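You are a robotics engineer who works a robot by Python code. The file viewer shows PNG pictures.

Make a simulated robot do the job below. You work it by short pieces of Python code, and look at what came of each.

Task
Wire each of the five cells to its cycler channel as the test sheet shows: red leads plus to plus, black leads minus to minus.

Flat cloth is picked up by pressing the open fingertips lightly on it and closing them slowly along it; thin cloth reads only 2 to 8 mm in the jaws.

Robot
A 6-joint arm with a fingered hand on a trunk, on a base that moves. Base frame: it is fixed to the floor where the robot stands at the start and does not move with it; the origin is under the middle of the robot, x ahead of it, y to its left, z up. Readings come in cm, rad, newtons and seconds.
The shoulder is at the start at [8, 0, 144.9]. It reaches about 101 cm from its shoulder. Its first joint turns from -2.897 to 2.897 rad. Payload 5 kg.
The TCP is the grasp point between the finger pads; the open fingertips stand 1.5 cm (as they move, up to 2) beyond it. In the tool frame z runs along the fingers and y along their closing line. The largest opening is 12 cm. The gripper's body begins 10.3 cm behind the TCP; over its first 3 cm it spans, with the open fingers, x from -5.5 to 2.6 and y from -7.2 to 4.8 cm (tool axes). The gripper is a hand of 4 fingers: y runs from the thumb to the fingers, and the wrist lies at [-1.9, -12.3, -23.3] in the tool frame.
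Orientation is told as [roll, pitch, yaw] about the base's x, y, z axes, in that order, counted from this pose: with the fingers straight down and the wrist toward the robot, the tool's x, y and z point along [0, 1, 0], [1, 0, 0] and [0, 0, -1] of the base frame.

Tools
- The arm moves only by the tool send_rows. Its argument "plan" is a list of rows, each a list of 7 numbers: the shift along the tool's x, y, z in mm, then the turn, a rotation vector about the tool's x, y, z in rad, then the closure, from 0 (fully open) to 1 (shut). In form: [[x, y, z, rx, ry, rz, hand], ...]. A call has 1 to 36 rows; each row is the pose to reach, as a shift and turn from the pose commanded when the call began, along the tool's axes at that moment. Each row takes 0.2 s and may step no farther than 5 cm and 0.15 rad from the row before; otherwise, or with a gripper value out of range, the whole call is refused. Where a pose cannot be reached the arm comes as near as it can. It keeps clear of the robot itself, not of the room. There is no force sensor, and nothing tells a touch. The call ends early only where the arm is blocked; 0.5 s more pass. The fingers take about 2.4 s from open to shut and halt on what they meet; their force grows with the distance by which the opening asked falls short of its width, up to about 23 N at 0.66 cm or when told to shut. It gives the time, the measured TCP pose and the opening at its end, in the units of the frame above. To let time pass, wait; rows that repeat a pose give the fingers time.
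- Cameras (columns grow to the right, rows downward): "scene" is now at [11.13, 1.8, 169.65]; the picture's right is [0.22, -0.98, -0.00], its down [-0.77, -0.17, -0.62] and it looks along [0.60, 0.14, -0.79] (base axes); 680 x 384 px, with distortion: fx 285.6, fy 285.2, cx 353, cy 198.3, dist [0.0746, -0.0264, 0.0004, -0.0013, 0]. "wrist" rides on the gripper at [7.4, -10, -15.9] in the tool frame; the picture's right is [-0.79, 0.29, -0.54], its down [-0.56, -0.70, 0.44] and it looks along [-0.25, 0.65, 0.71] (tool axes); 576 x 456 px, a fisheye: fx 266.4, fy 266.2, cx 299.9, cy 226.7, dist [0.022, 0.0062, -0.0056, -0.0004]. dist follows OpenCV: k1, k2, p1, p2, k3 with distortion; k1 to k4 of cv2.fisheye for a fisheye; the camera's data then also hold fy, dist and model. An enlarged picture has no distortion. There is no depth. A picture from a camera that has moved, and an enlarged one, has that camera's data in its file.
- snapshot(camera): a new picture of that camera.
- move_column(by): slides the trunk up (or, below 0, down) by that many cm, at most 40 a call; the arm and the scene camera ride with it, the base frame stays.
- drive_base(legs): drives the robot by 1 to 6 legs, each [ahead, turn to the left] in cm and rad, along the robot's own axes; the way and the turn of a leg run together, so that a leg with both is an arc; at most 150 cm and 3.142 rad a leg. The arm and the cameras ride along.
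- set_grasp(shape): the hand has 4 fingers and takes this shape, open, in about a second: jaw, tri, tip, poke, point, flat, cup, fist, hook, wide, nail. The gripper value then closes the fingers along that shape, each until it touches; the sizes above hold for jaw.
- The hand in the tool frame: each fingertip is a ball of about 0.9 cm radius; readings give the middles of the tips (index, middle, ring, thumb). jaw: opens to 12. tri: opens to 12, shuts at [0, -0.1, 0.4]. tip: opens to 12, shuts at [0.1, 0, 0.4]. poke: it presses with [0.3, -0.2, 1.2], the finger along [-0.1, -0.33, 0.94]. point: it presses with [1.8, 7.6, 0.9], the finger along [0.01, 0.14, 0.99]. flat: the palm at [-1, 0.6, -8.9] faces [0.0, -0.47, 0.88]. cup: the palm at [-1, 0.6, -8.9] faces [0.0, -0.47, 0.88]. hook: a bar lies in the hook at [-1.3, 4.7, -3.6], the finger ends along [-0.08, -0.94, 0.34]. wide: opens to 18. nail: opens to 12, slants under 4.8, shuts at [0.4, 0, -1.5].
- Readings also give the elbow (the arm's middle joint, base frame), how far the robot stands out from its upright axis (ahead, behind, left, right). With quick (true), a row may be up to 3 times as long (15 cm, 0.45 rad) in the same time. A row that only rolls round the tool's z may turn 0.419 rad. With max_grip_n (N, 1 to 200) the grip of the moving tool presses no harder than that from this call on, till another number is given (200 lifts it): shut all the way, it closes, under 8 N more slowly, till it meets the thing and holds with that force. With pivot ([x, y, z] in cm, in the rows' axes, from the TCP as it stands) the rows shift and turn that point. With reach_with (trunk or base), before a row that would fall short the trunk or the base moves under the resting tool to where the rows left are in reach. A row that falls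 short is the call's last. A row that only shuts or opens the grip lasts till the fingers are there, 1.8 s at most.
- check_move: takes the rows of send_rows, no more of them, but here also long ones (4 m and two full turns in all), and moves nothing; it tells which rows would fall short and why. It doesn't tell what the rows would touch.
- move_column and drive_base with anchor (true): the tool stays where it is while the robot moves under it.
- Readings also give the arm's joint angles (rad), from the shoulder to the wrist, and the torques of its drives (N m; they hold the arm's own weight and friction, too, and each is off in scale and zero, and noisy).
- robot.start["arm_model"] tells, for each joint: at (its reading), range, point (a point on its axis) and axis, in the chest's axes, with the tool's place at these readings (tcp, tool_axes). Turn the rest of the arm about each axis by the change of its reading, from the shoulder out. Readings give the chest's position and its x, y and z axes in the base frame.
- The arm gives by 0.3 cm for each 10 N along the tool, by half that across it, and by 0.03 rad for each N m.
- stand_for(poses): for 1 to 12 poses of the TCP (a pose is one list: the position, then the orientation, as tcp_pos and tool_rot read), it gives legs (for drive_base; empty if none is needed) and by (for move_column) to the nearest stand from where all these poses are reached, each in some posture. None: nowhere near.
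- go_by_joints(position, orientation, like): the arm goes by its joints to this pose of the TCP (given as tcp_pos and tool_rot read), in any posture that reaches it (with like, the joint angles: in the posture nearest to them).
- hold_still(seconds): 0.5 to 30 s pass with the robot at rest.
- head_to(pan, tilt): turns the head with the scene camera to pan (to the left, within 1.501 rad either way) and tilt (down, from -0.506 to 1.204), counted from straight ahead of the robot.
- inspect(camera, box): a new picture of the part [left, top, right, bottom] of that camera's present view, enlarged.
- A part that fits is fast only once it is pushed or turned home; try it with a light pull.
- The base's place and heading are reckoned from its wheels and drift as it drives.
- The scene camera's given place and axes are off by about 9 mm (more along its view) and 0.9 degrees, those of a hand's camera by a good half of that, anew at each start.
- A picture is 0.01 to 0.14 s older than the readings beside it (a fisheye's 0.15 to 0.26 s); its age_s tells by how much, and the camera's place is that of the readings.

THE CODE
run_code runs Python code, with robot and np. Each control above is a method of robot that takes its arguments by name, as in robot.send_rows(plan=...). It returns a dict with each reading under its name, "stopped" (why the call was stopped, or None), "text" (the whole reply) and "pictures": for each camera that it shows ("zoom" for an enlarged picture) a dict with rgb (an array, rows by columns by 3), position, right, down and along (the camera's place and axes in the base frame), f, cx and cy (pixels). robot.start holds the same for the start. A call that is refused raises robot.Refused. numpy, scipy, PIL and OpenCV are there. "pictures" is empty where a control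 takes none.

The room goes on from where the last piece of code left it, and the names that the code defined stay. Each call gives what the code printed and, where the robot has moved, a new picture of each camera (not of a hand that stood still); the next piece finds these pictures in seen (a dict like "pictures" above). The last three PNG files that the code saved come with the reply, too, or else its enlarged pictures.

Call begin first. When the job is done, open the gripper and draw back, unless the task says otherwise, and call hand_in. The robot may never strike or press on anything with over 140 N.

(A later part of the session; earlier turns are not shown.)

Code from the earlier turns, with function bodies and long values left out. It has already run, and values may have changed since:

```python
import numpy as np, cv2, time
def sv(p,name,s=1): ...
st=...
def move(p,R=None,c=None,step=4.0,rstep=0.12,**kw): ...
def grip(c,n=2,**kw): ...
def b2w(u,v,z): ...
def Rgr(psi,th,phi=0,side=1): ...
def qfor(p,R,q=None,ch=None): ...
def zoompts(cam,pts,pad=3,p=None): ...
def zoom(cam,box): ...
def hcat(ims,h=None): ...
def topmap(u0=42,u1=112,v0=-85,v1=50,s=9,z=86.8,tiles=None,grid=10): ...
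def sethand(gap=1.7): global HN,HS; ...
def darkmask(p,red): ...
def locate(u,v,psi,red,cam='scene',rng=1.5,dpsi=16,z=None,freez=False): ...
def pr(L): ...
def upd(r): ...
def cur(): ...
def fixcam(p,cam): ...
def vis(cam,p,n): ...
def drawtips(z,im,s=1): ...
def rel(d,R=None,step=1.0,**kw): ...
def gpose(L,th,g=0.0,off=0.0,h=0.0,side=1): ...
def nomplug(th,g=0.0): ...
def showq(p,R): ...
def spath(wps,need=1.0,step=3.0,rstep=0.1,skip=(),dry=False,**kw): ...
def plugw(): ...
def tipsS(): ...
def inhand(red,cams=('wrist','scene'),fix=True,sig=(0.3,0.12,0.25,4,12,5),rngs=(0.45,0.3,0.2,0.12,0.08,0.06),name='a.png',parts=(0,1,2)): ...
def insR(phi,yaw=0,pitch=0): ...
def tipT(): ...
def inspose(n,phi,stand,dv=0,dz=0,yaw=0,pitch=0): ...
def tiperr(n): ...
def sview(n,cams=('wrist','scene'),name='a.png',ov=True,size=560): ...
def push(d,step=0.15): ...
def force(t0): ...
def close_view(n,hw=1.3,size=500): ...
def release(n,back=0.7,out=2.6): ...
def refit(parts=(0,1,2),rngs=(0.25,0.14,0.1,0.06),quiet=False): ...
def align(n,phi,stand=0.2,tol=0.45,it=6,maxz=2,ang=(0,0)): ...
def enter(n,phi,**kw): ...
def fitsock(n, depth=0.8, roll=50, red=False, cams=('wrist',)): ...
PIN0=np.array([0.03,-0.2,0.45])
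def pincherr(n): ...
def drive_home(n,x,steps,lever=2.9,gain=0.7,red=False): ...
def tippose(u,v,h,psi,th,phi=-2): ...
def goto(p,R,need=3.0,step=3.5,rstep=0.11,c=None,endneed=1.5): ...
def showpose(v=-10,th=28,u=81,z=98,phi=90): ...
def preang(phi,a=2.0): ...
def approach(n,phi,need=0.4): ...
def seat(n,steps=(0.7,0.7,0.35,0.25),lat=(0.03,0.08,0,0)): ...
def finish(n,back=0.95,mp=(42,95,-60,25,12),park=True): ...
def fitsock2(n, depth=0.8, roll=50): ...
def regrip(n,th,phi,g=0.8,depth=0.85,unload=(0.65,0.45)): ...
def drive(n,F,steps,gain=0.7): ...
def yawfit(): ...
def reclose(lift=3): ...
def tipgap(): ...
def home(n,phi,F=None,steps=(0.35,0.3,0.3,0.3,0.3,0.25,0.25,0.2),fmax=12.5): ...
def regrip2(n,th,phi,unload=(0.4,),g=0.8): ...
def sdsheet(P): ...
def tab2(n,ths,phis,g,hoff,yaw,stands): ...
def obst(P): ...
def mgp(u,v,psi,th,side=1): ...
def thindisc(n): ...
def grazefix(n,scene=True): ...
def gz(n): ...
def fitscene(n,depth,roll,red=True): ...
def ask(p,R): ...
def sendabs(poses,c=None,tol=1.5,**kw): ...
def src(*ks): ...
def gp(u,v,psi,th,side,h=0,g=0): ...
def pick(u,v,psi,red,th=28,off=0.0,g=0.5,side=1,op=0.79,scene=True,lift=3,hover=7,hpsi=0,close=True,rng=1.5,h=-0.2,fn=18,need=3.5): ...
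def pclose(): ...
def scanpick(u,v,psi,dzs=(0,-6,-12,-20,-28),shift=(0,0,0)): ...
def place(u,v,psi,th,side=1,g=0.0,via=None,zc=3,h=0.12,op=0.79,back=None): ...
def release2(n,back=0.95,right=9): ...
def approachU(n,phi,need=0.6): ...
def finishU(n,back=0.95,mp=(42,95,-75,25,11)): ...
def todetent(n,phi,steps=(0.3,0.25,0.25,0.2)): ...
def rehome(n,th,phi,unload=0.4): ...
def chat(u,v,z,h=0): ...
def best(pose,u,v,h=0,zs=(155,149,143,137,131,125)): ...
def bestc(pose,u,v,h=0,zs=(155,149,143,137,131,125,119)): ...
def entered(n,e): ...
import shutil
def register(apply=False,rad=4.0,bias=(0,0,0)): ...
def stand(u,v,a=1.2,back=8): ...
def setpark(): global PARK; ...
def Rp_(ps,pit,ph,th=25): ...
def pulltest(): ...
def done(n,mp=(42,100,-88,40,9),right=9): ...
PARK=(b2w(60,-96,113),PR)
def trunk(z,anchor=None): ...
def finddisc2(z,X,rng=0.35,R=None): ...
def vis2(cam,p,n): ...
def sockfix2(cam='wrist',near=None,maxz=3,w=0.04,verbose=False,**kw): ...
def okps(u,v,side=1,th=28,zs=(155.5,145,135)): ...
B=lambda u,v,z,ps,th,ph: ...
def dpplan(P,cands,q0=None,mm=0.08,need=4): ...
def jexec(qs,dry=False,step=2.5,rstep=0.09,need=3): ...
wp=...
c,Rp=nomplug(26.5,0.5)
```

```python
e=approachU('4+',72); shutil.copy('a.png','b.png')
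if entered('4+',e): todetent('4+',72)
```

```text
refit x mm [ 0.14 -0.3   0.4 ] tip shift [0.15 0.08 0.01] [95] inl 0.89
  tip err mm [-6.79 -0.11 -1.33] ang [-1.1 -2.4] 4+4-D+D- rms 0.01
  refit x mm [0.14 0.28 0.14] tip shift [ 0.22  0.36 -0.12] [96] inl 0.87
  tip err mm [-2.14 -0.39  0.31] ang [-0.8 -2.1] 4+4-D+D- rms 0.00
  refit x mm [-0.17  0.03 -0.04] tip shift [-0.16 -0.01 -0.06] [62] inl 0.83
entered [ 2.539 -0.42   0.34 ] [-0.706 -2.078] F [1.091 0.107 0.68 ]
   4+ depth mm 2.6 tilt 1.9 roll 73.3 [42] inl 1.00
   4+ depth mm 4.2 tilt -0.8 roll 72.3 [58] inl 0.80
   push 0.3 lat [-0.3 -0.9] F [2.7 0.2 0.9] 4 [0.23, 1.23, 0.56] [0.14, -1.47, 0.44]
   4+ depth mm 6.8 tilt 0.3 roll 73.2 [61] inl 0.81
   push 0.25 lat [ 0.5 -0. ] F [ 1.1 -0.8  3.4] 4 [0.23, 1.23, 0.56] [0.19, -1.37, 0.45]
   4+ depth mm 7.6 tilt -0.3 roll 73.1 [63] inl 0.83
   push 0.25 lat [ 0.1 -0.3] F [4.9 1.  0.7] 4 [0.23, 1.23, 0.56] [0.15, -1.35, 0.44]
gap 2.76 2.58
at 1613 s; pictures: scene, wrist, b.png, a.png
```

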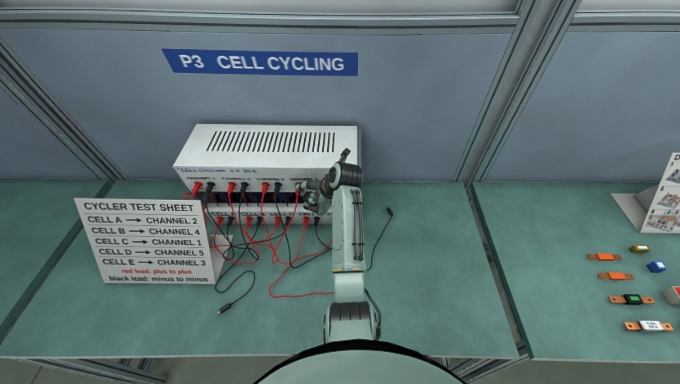

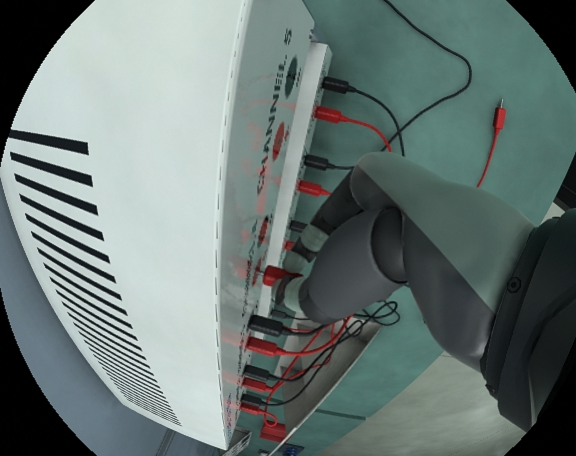

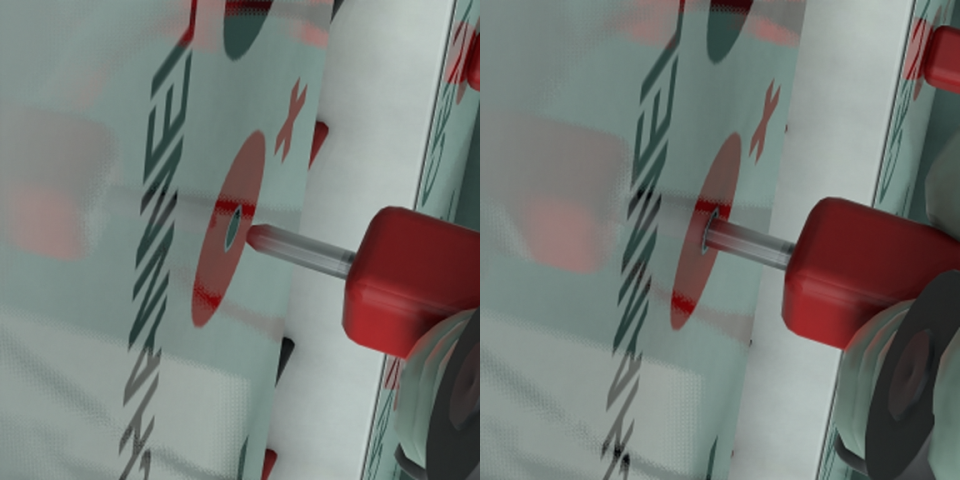

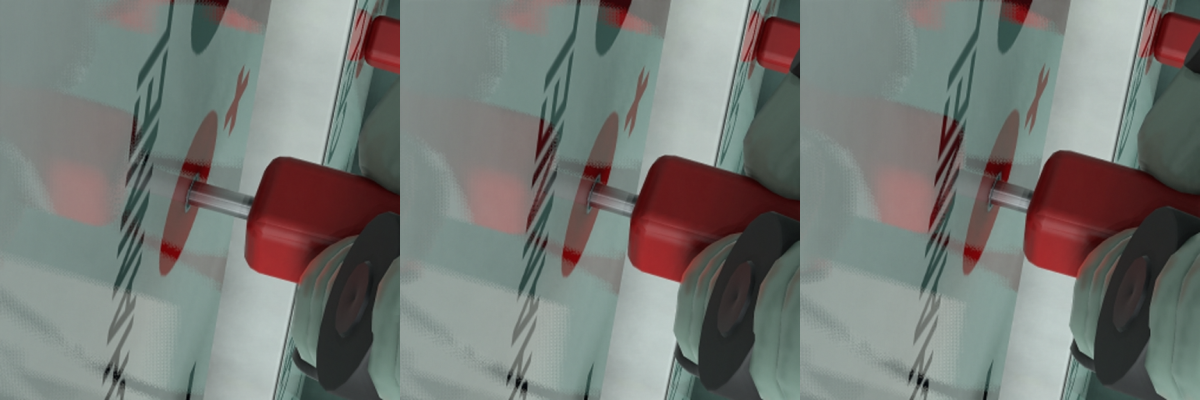

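```python
push(0.17); print(force(st.t0),tipgap()); res=rehome('4+',31,72,unload=0.3)
```

```text
[ 7.761  2.325 -0.105] 2.7199999999999998
unloaded [3.865 0.783 1.092]
unloaded [-0.915 -0.713  0.592]
   4+ depth mm 8.9 tilt -0.0 roll 73.6 [72] inl 0.96
regrip err [-1.128 -0.319 -0.785]
   4+ depth mm 8.8 tilt -1.8 roll 68.8 [74] inl 0.76
2.7199999999999998 [ 0.71  -0.287  0.807]
   4+ depth mm 8.7 tilt -1.5 roll 69.8 [74] inl 0.83
   push 0.35 lat [0.4 0.5] F [8.5 2.8 0.4] 4 [0.2, 1.15, 0.44] [-0.15, -1.49, 0.29]
   4+ depth mm 9.2 tilt -1.9 roll 69.1 [72] inl 0.86
   push 0.3 lat [0.3 0.4] F [12.3  2.6  0.9] 4 [0.2, 1.15, 0.44] [-0.07, -1.44, 0.34]
   4+ depth mm 13.6 tilt -1.8 roll 67.8 [69] inl 0.67
   push 0.3 lat [0.4 0.5] F [12.   3.6  0.2] 4 [0.2, 1.15, 0.44] [0.02, -1.43, 0.36]
RESULT home
at 1624 s; pictures: scene, wrist, b.png, a.png
```

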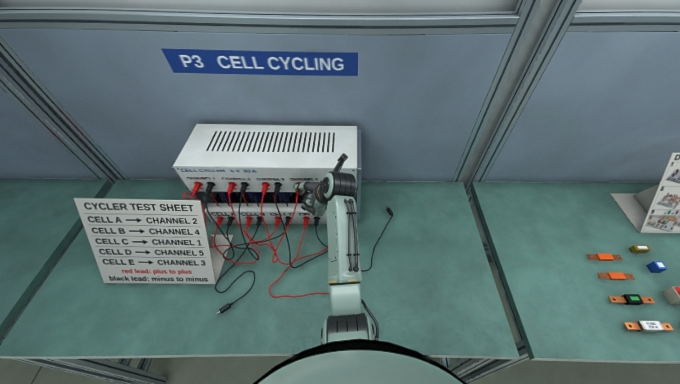

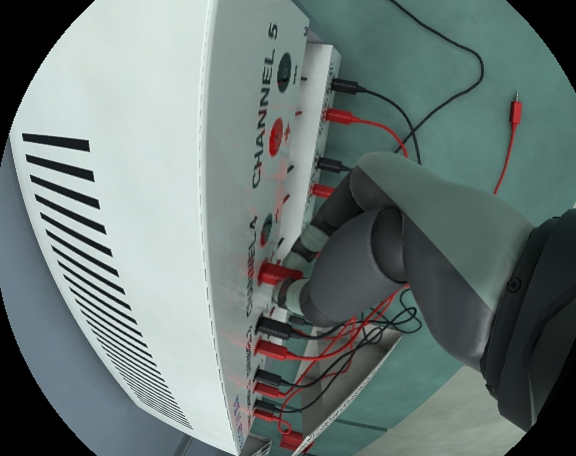

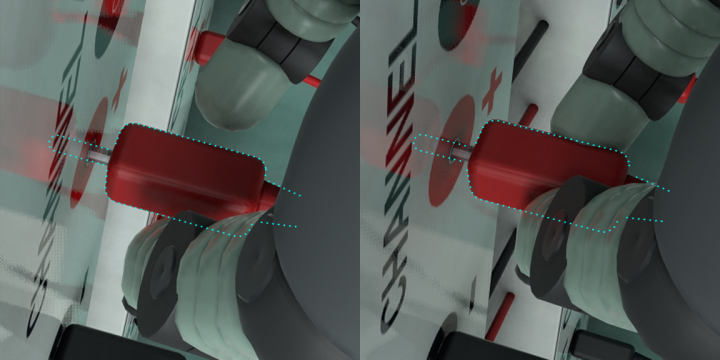

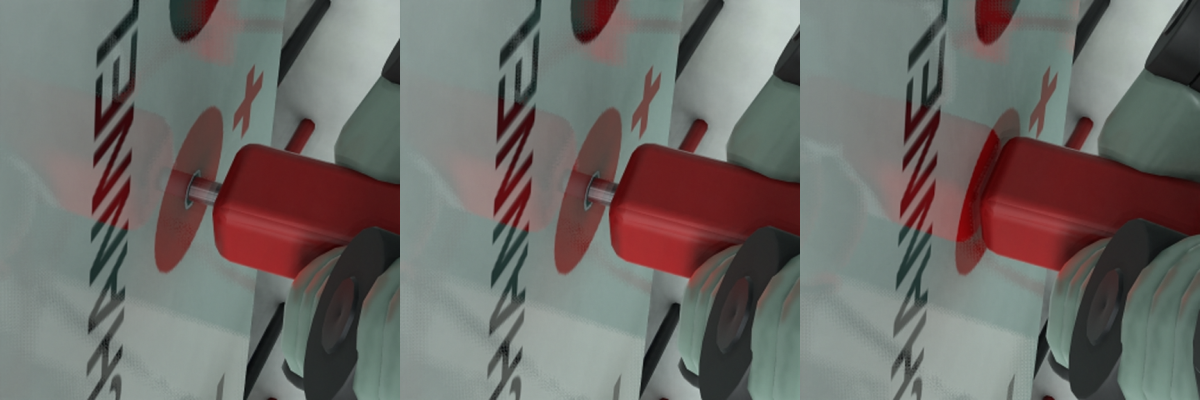

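```python
push(0.25); done('4+',mp=(45,100,-70,15,12))
```

```text
push to pull N [13.3, 7.1, 2.4, -2.0]
at 1637 s; pictures: scene, wrist, a.png, b.png
```

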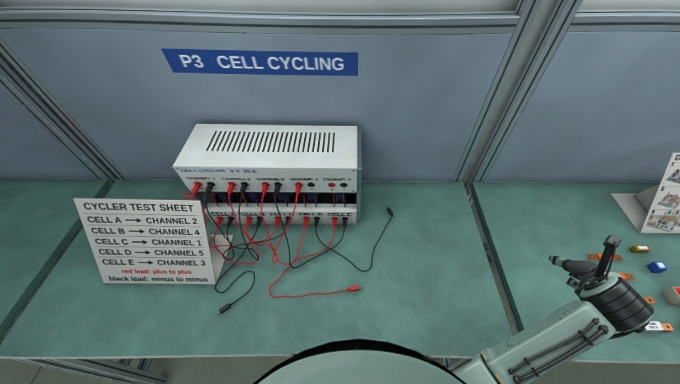

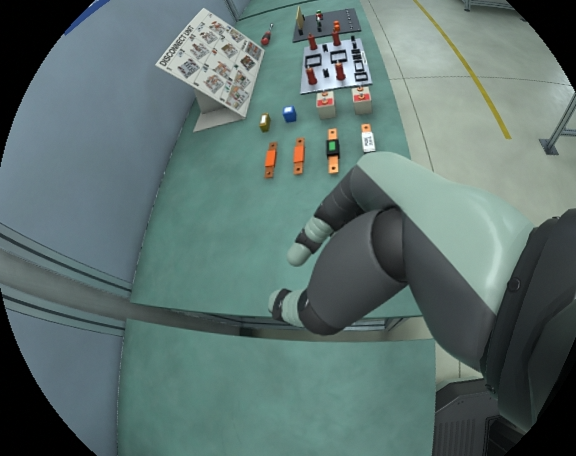

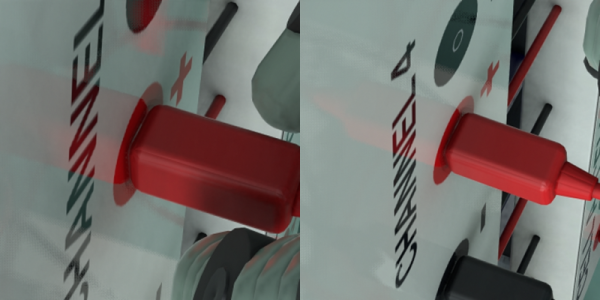

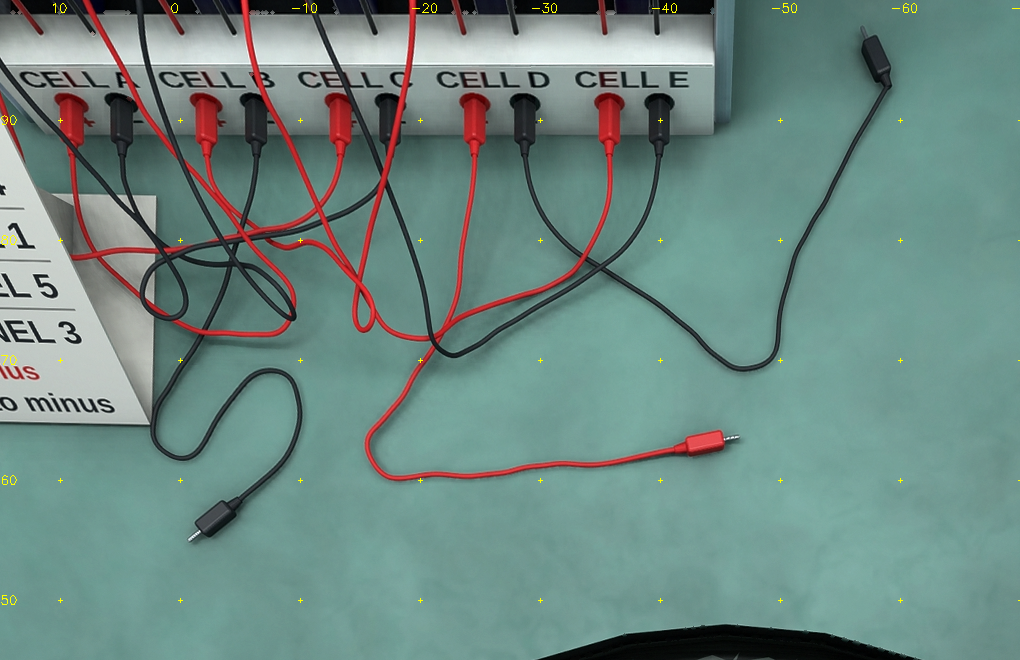

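```python
L=locate(57,-3,130,False); pr(L); scanpick(L['u'],L['v'],L['psi'],(0,-4))
pick(L['u'],L['v'],L['psi'],False,th=28,hover=6,lift=2,hoff=(0,-2)); upd(robot.hold_still(seconds=0.7)); print(tipgap())
wp=[gp(57,-8,130,28,1,6),gp(62,-16,105,28,1,10),gp(66,-22,60,28,1,11),(b2w(67,-26,101),Rgr(20,28,35)),(b2w(72,-30,108),Rgr(10,28,65))]; spath(wp+[showpose(-34,28,81.5,115,95)],dry=True)
```

```text
plug u 56.71 v -3.06 psi 128.9 dz -0.00 sc 0.98 [123] inl 1.00
z 155 A ['16:0.28', '22:0.28', '28:0.29', '34:0.31'] B ['-28:-9.00', '-20:-9.00', '-10:-9.00', '0:-9.00', '12:-9.00']
z 151 A ['16:0.27', '22:0.27', '28:0.27', '34:0.28'] B ['-28:-9.00', '-20:-9.00', '-10:-9.00', '0:-9.00', '12:-9.00']
plug u 56.71 v -3.07 psi 129.0 dz -0.00 sc 0.98 [120] inl 1.00
margin 0.29 {'bench': (2.5, 'ring'), 'cycler': (23.0, 'ring'), 'wall': (45.5, 'ring'), 'sheet': (5.8, 'index'), 'strut': (11.1, 'index')}
plug u 56.77 v -3.03 psi 128.4 dz 0.00 sc 0.35 [58] inl 0.80
plug u 56.63 v -3.10 psi 128.5 dz -0.00 sc 0.38 [68] inl 0.78
press [ 0.7 -0.7 -3.6]
at bench, err mm [-0.43   0.902  1.454]
gap 0.91 0.74 [0.22, 1.24, 0.43] [0.02, -1.63, 0.29]
yaw in pinch -4.7 score 66 c [ 0.299 -0.399  1.051]
2.8
38 (np.float64(0.047548387658343794), np.float64(0.15139370075603953)) {'bench': (3.2, 'tips', 0), 'cycler': (6.4, 'tips', 37), 'wall': (28.9, 'tips', 37), 'sheet': (8.2, 'middle', 0), 'strut': (13.5, 'tips', 0)}
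at 1650 s; pictures: scene, wrist, a.png
```

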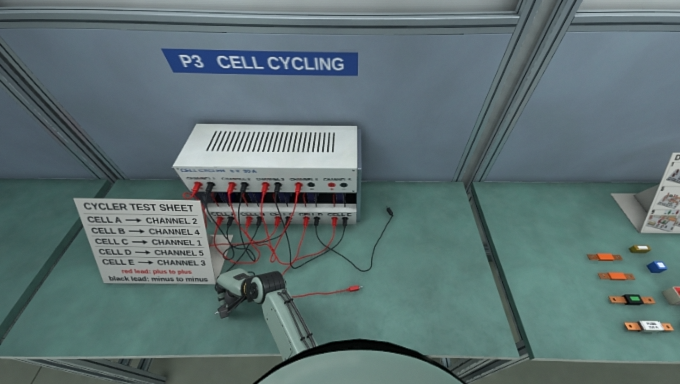

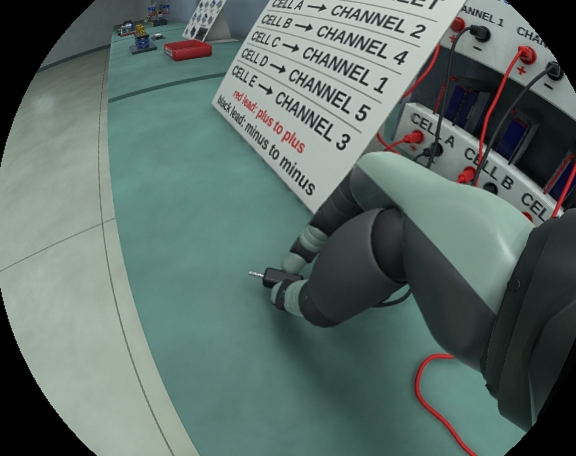

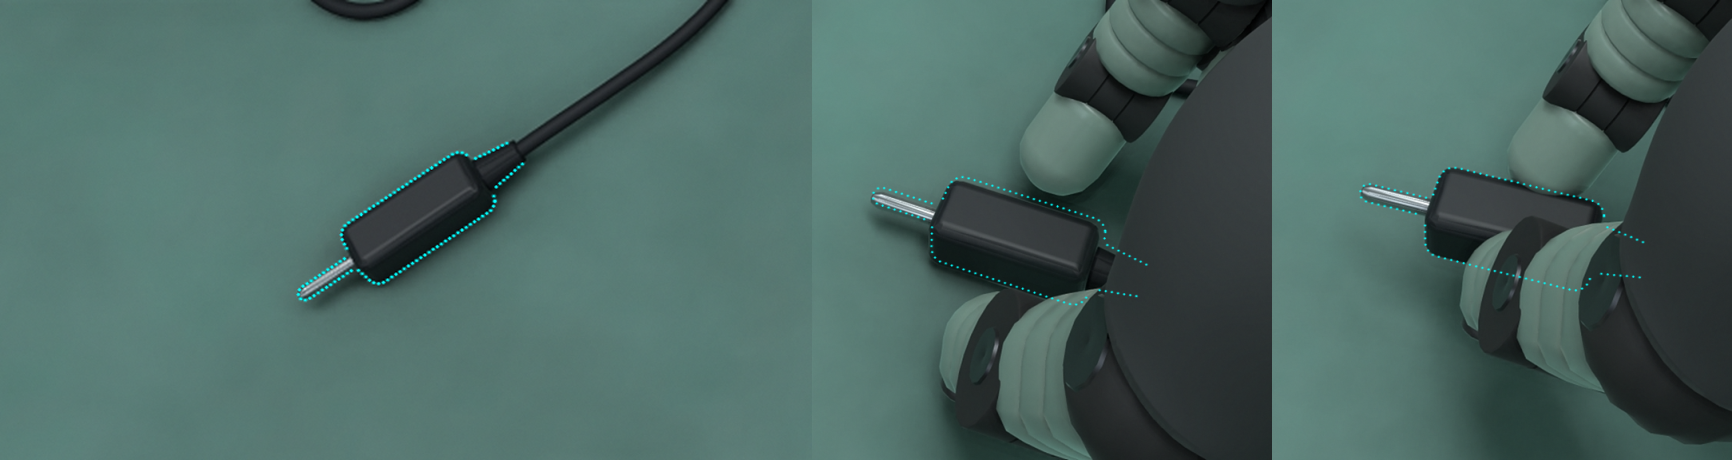

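```python
spath(wp,step=2.2); print(tipgap()); sv(zoompts('scene',[b2w(u,v,z) for u in(62,89) for v in(-32,0) for z in(87,110)]),'c.png',1.5)
```

```text
2.76
at 1657 s; pictures: scene, wrist, c.png
```

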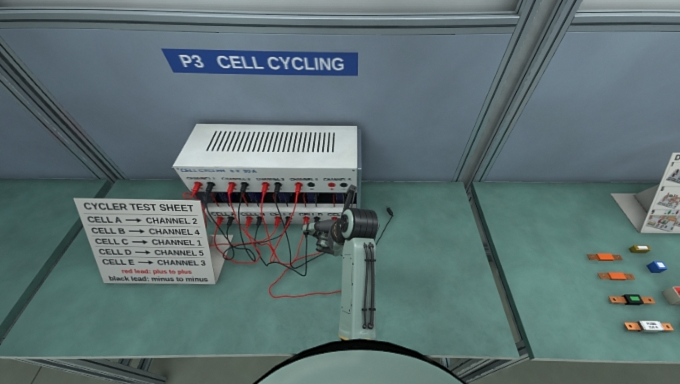

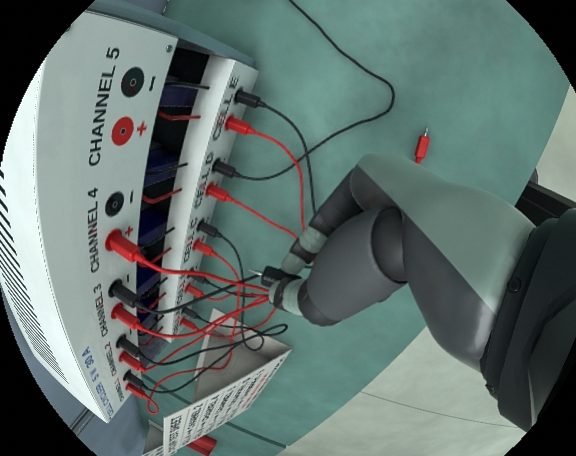

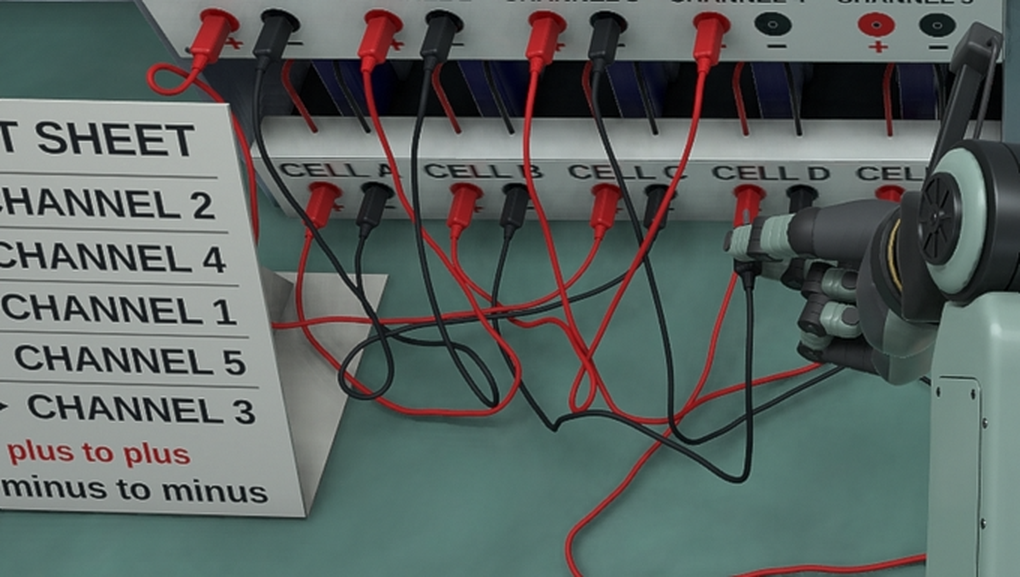

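```python
spath([showpose(-34,28,81.5,115.5,97)],step=2); inhand(False,sig=(0.3,0.15,0.3,4,12,8),name='b.png'); print(tipgap())
```

```text
fix [(6, [-0.7, 0.4, -0.3], 0.03), (5, [1.8, 0.3, -1.3], 0.02)]
inhand c [ 0.357 -0.434  1.041] th 25.8 yaw -1.8 roll 2.9 tip [ 3.047 -0.526  2.343] [93, 73] inl 0.74
2.79
at 1659 s; pictures: scene, wrist, b.png
```

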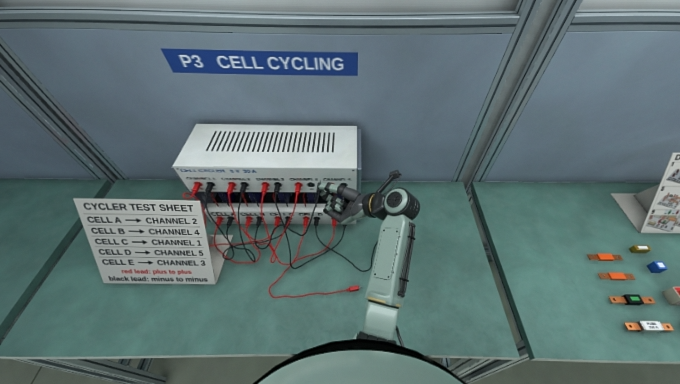

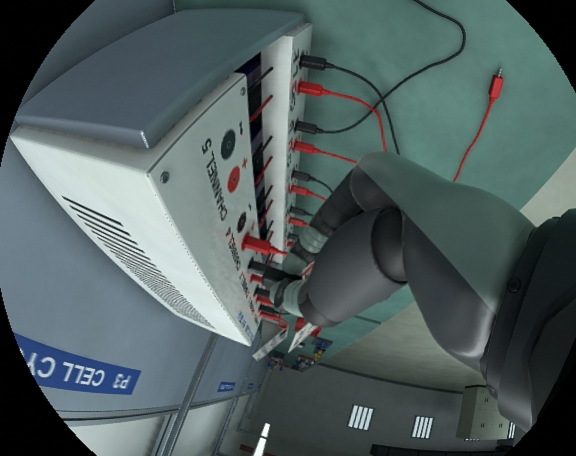

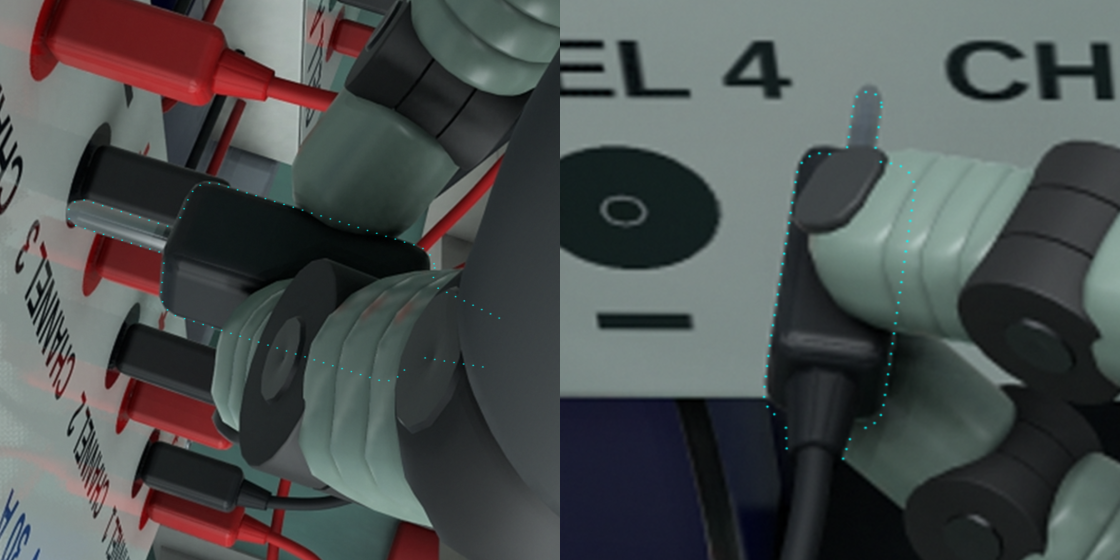

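```python
e=approachU('4-',72); shutil.copy('a.png','b.png')
if entered('4-',e): todetent('4-',72)
```

```text
refit x mm [0.39 0.11 0.19] tip shift [0.42 0.23 0.03] [96] inl 0.86
  tip err mm [-5.81 -1.04  0.35] ang [-1.  -1.7] 4-4+D-D+ rms 0.01
  refit x mm [-0.04 -0.03  0.03] tip shift [-0.03  0.01 -0.01] [96] inl 0.85
  tip err mm [-2.35  0.61 -0.2 ] ang [-0.6 -2.3] 4-4+D-D+ rms 0.01
  tip err mm [-2.06 -0.57 -0.55] ang [-0.6 -2.2] 4-4+D-D+ rms 0.01
  tip err mm [-0.88 -0.1   0.23] ang [-0.6 -2.3] 4-4+D-D+ rms 0.01
  refit x mm [-0.26  0.05 -0.07] tip shift [-0.25 -0.   -0.09] [62] inl 0.81
entered [ 2.737 -0.375  0.611] [-0.482 -2.184] F [-1.123 -2.096  2.855]
   4- depth mm 3.0 tilt 2.3 roll 74.3 [44] inl 0.89
   4- depth mm 4.2 tilt 0.9 roll 73.5 [42] inl 0.95
   push 0.3 lat [-0.3 -1.1] F [ 1.8 -0.3  1.3] 4 [0.33, 1.08, 0.54] [0.08, -1.57, 0.44]
   4- depth mm 10.0 tilt -7.9 roll 70.7 [42] inl 0.47
   push 0.25 lat [ 0.1 -0.6] F [1.6 0.6 0.2] 4 [0.48, 1.02, 0.48] [0.01, -1.46, 0.23]
gap 2.74 2.48
at 1671 s; pictures: scene, wrist, b.png, a.png
```

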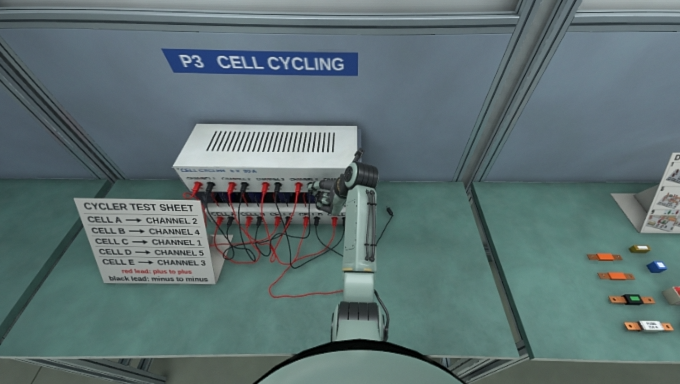

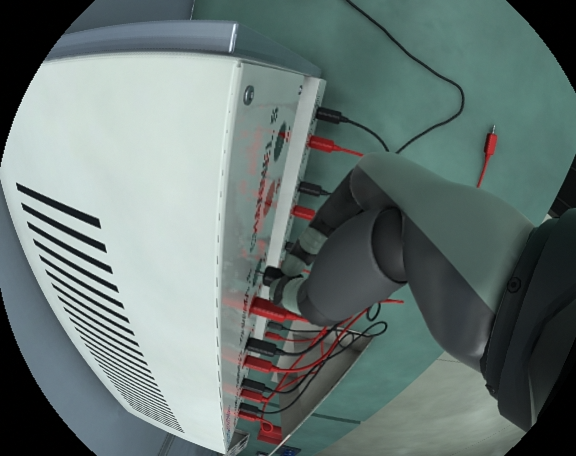

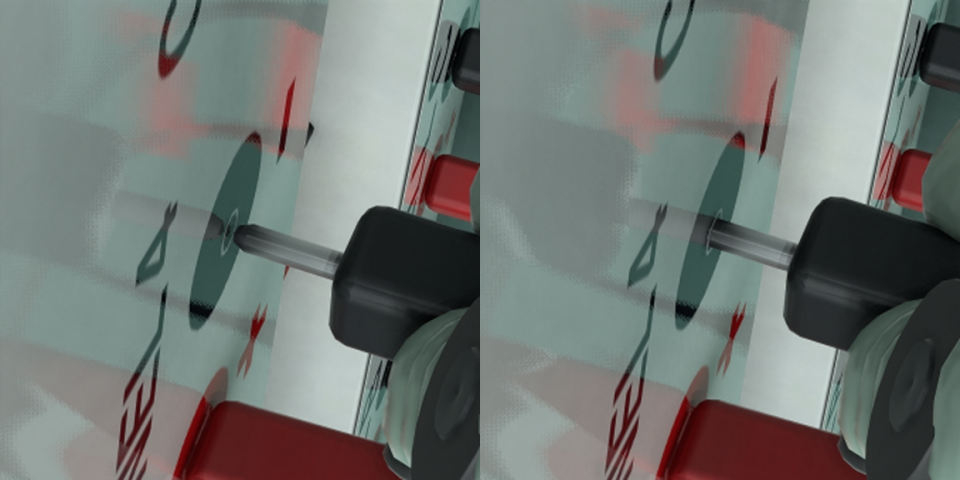

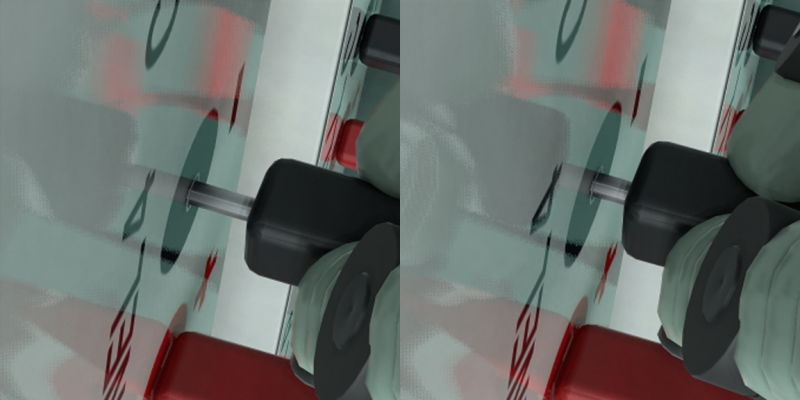

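```python
F,ims=regrip2('4-',31,72,unload=()); sv(hcat(ims,420),'b.png'); print(tipgap(),st.pl[0])
```

```text
unloaded [1.616 0.594 0.243]
unloaded [-2.296 -1.514  2.425]
   4- depth mm 8.1 tilt -2.2 roll 74.0 [71] inl 0.96
regrip err [-0.156 -0.508 -0.096]
   4- depth mm 8.0 tilt -2.9 roll 70.2 [68] inl 0.77
2.54 [ 0.541 -0.285  0.829]
at 1676 s; pictures: scene, wrist, b.png
```

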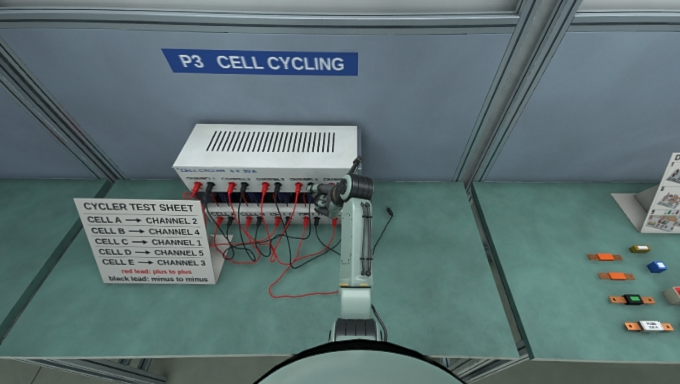

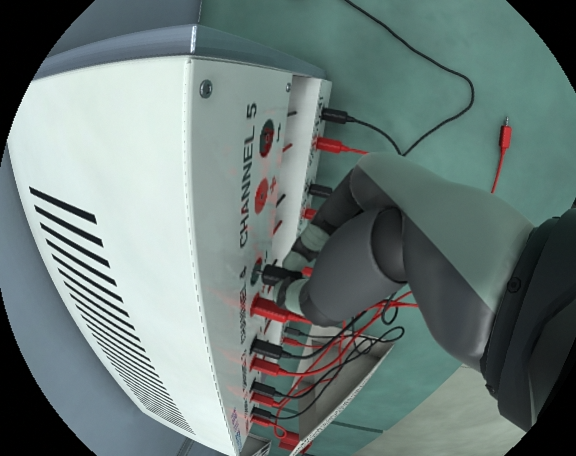

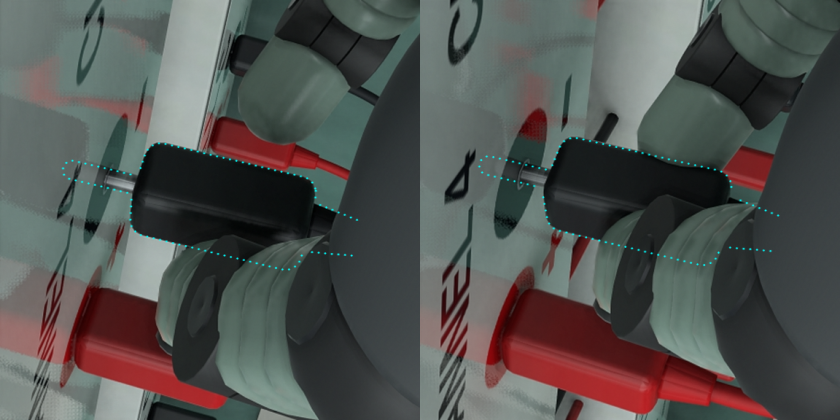

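```python
home('4-',72,F=F,fmax=15)
```

```text
4- depth mm 8.0 tilt -3.3 roll 70.4 [68] inl 0.80
   push 0.35 lat [0.6 0.8] F [ 8.9  2.3 -0.9] 4 [0.29, 1.2, 0.48] [0.04, -1.34, 0.3]
   4- depth mm 8.0 tilt -3.4 roll 70.3 [68] inl 0.81
   push 0.3 lat [0.8 0.9] F [12.8  4.  -0.1] 4 [0.29, 1.2, 0.48] [-0.08, -1.4, 0.32]
   4- depth mm 13.0 tilt -2.0 roll 70.1 [66] inl 0.84
   push 0.3 lat [0.9 0.8] F [13.6  3.7 -0.8] 4 [0.29, 1.2, 0.48] [0.02, -1.49, 0.3]
   4- depth mm 13.6 tilt -1.9 roll 70.6 [64] inl 0.77
   push 0.3 lat [0. 0.] F [13.6  2.2  2.4] 4 [0.21, 1.31, 0.49] [0.02, -1.49, 0.3]
RESULT home
at 1680 s; pictures: scene, wrist, a.png
```

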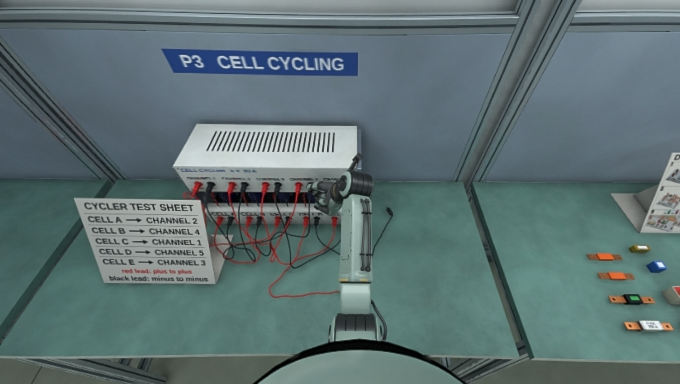

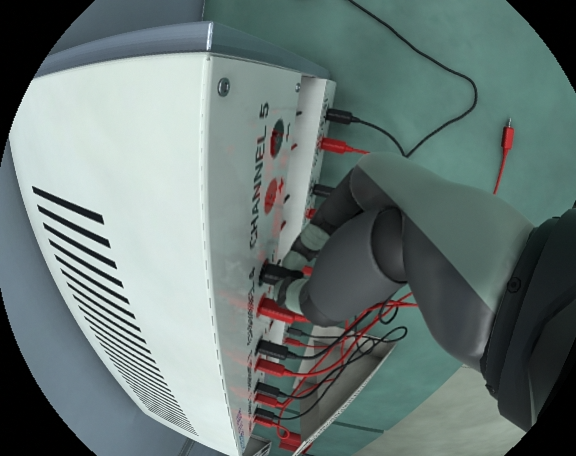

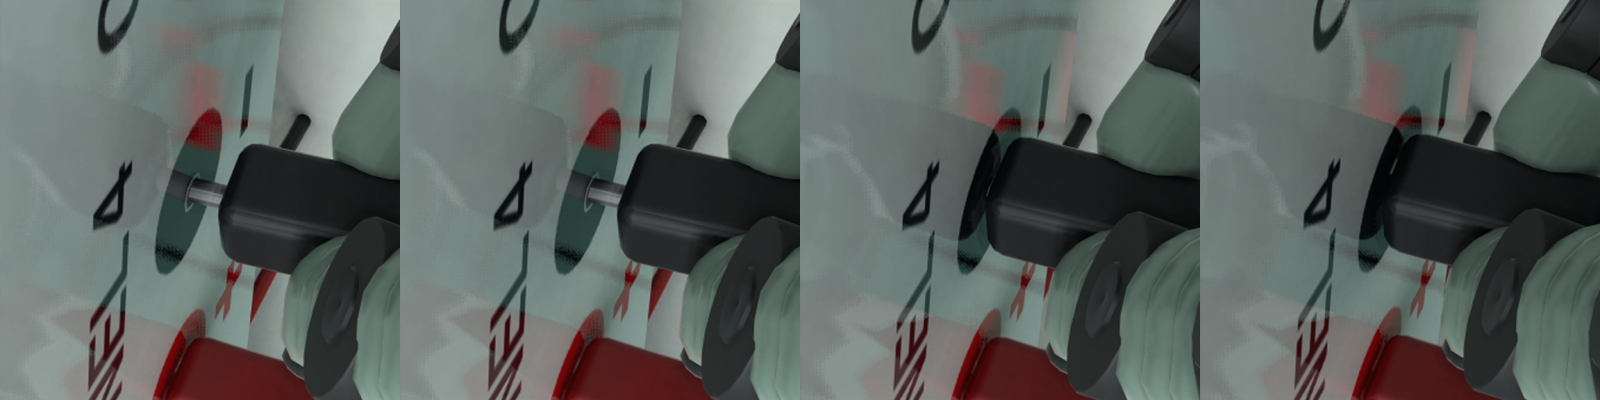

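```python
push(0.2); done('4-',mp=(45,100,-80,5,12))
L=locate(63.2,-43.7,-79,True); pr(L); scanpick(L['u'],L['v'],L['psi'],(0,-6,-14))
L5=locate(95.3,-58,20,False); pr(L5); scanpick(L5['u'],L5['v'],L5['psi'],(-10,-16,-22,-28))
```

```text
push to pull N [17.2, 5.7, 3.4, -1.0, -3.5]
plug u 62.99 v -43.71 psi -78.5 dz -0.00 sc 1.00 [117] inl 0.96
z 155 A ['16:-0.08', '22:-0.04', '28:-0.02', '34:0.01'] B ['-28:0.15', '-20:0.10', '-10:0.05', '0:0.00', '12:-0.03']
z 149 A ['16:-0.26', '22:-0.24', '28:-0.22', '34:-0.21'] B ['-28:0.13', '-20:0.09', '-10:0.04', '0:-0.00', '12:-0.03']
z 141 A ['16:-0.48', '22:-0.46', '28:-0.44', '34:-0.42'] B ['-28:0.15', '-20:0.11', '-10:0.07', '0:0.03', '12:0.00']
plug u 94.92 v -57.93 psi 24.2 dz -0.00 sc 0.97 [101] inl 1.00
z 145 A ['16:0.82', '22:0.76', '28:0.70', '34:0.66'] B ['-28:-9.00', '-20:-9.00', '-10:-9.00', '0:-9.00', '12:-9.00']
z 139 A ['16:0.81', '22:0.75', '28:0.70', '34:0.65'] B ['-28:-9.00', '-20:-9.00', '-10:-9.00', '0:-9.00', '12:-9.00']
z 133 A ['16:0.67', '22:0.74', '28:0.72', '34:0.67'] B ['-28:-9.00', '-20:-9.00', '-10:-9.00', '0:-9.00', '12:-9.00']
z 127 A ['16:0.54', '22:0.60', '28:0.68', '34:0.72'] B ['-28:-9.00', '-20:-9.00', '-10:-9.00', '0:-9.00', '12:-9.00']
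at 1695 s; pictures: scene, wrist, a.png, b.png
```

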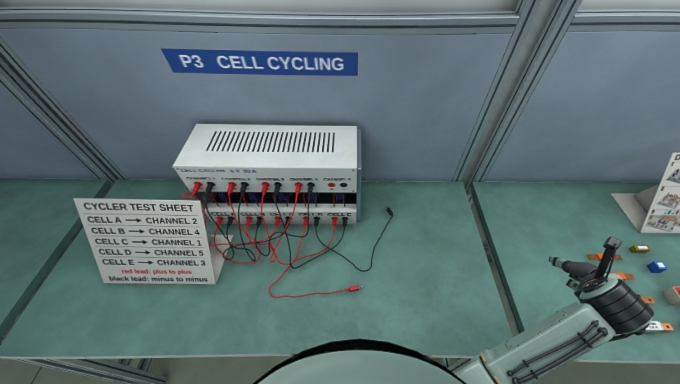

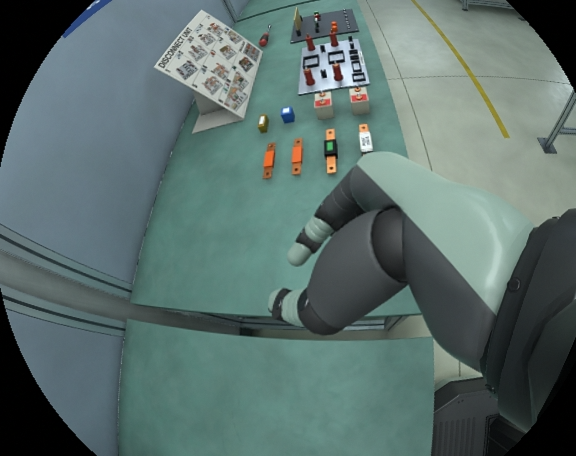

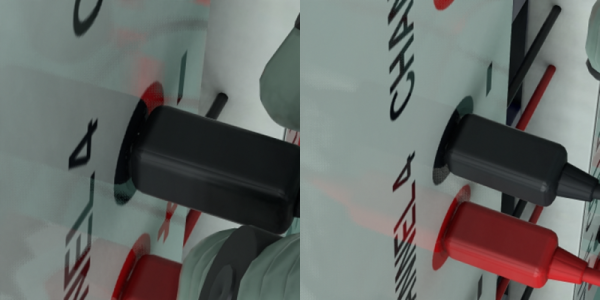

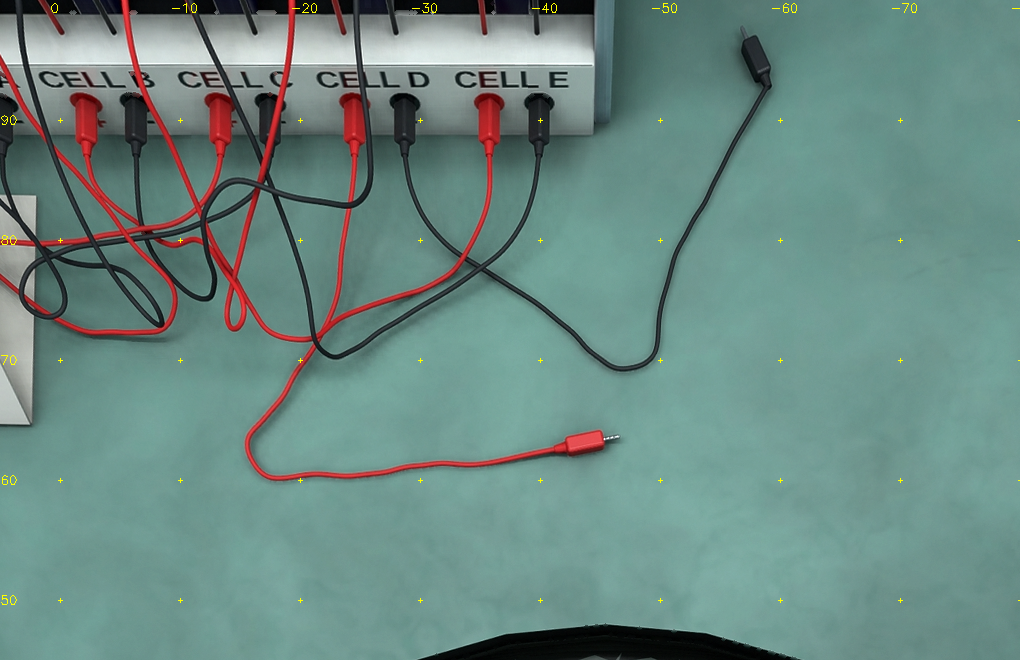

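```python
print([ '%.2f'%qfor(*tippose(u,v,h,-20,22))[1] for u,v,h in[(72.3,-47,6),(72.3,-47,0),(66,-53,0),(62,-58,0),(63,-58,6)]])
grip(0.97); sethand(0.4); goto(*tippose(72.3,-47,6,-20,22),need=4)
st.pl=(PIN0.copy(),nomplug(22)[1]); move(*tippose(72.3,-47,0.7,-20,22),step=1.5); t0=np.array(st.r['joint torques']); move(*tippose(72.3,-47,-0.03,-20,22),step=0.25); print(np.round(force(t0),1))
sv(zoom('wrist',[215,205,345,345]),'a.png')
spath([tippose(66,-53,-0.03,-20,22),tippose(62.5,-58,-0.03,-20,22)],need=-0.6,step=1.0)
spath([tippose(63.5,-57.5,0.3,-20,22),tippose(64,-57.5,6,-20,22)],need=-0.6,step=1.5)
goto(*PARK,need=4); sv(topmap(45,100,-80,5,12),'b.png')
```

```text
['0.26', '0.40', '0.26', '0.15', '0.16']
[ 0.1 -0.2  0.5]
at 1713 s; pictures: scene, wrist, a.png, b.png
```

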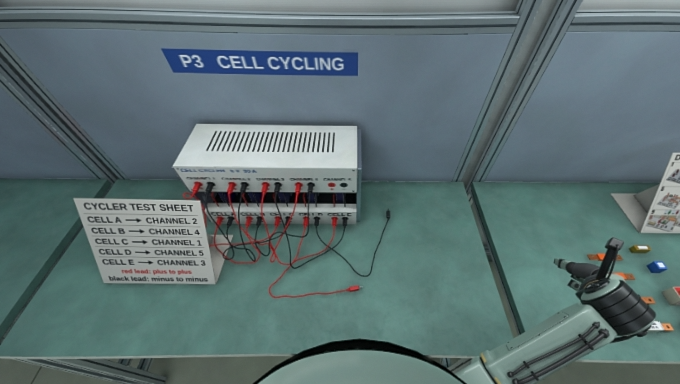

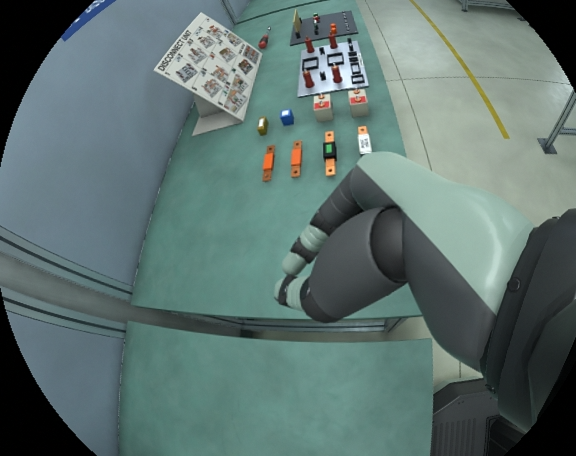

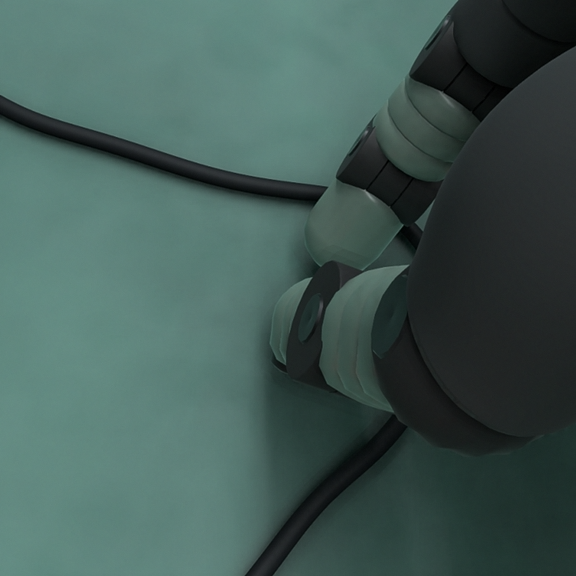

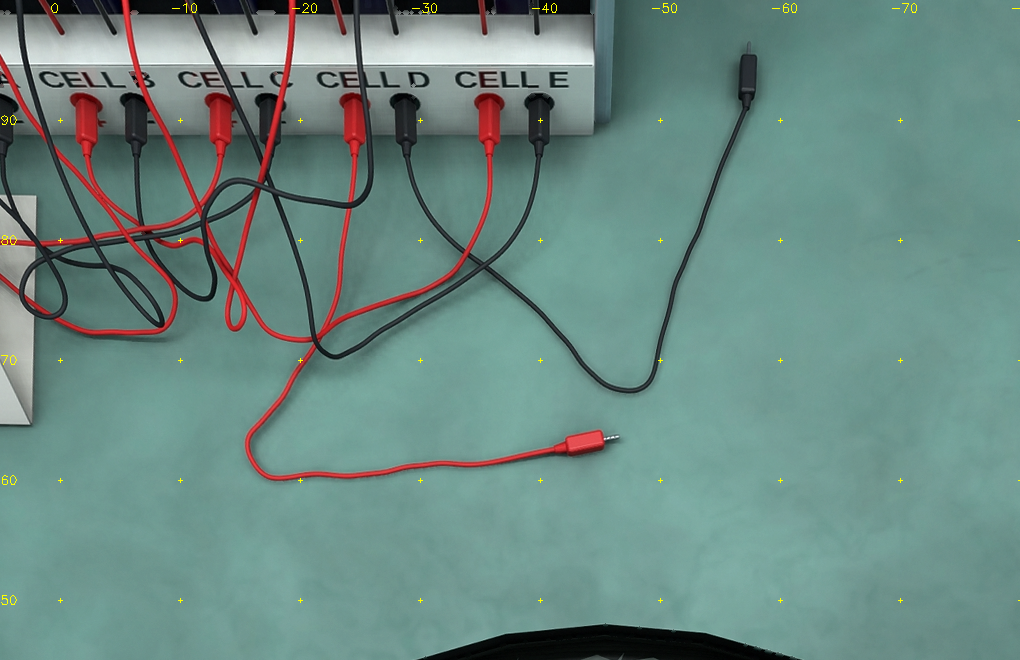

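```python
goto(*tippose(70.6,-47.3,6,-20,15),need=4)
move(*tippose(70.6,-47.3,0.7,-20,15),step=1.5); t0=np.array(st.r['joint torques'])
for h in(0.1,-0.05,-0.15,-0.25,-0.35):
    move(*tippose(70.6,-47.3,h,-20,15),step=0.25); f=force(t0); print(h,np.round(f,1))
    if f[2]<-2.5: break
spath([tippose(67,-53,h,-20,15),tippose(64,-60,h,-20,15)],need=-0.8,step=0.8); print(np.round(force(t0),1)); sv(zoom('wrist',[205,195,365,355]),'a.png')
spath([tippose(64.8,-59.3,0.3,-20,15),tippose(65,-59,6,-20,15)],need=-0.8,step=1.5)
goto(*PARK,need=4); sv(topmap(45,100,-80,5,12),'b.png')
```

```text
0.1 [-0.8  0.5  1.2]
-0.05 [-0.3  0.9  1.2]
-0.15 [-0.6  0.8  0.9]
-0.25 [-0.7 -0.2 -0.3]
-0.35 [ 1.1 -1.4 -5.2]
[-3.8 -9.  -9.6]
at 1733 s; pictures: scene, wrist, a.png, b.png
```

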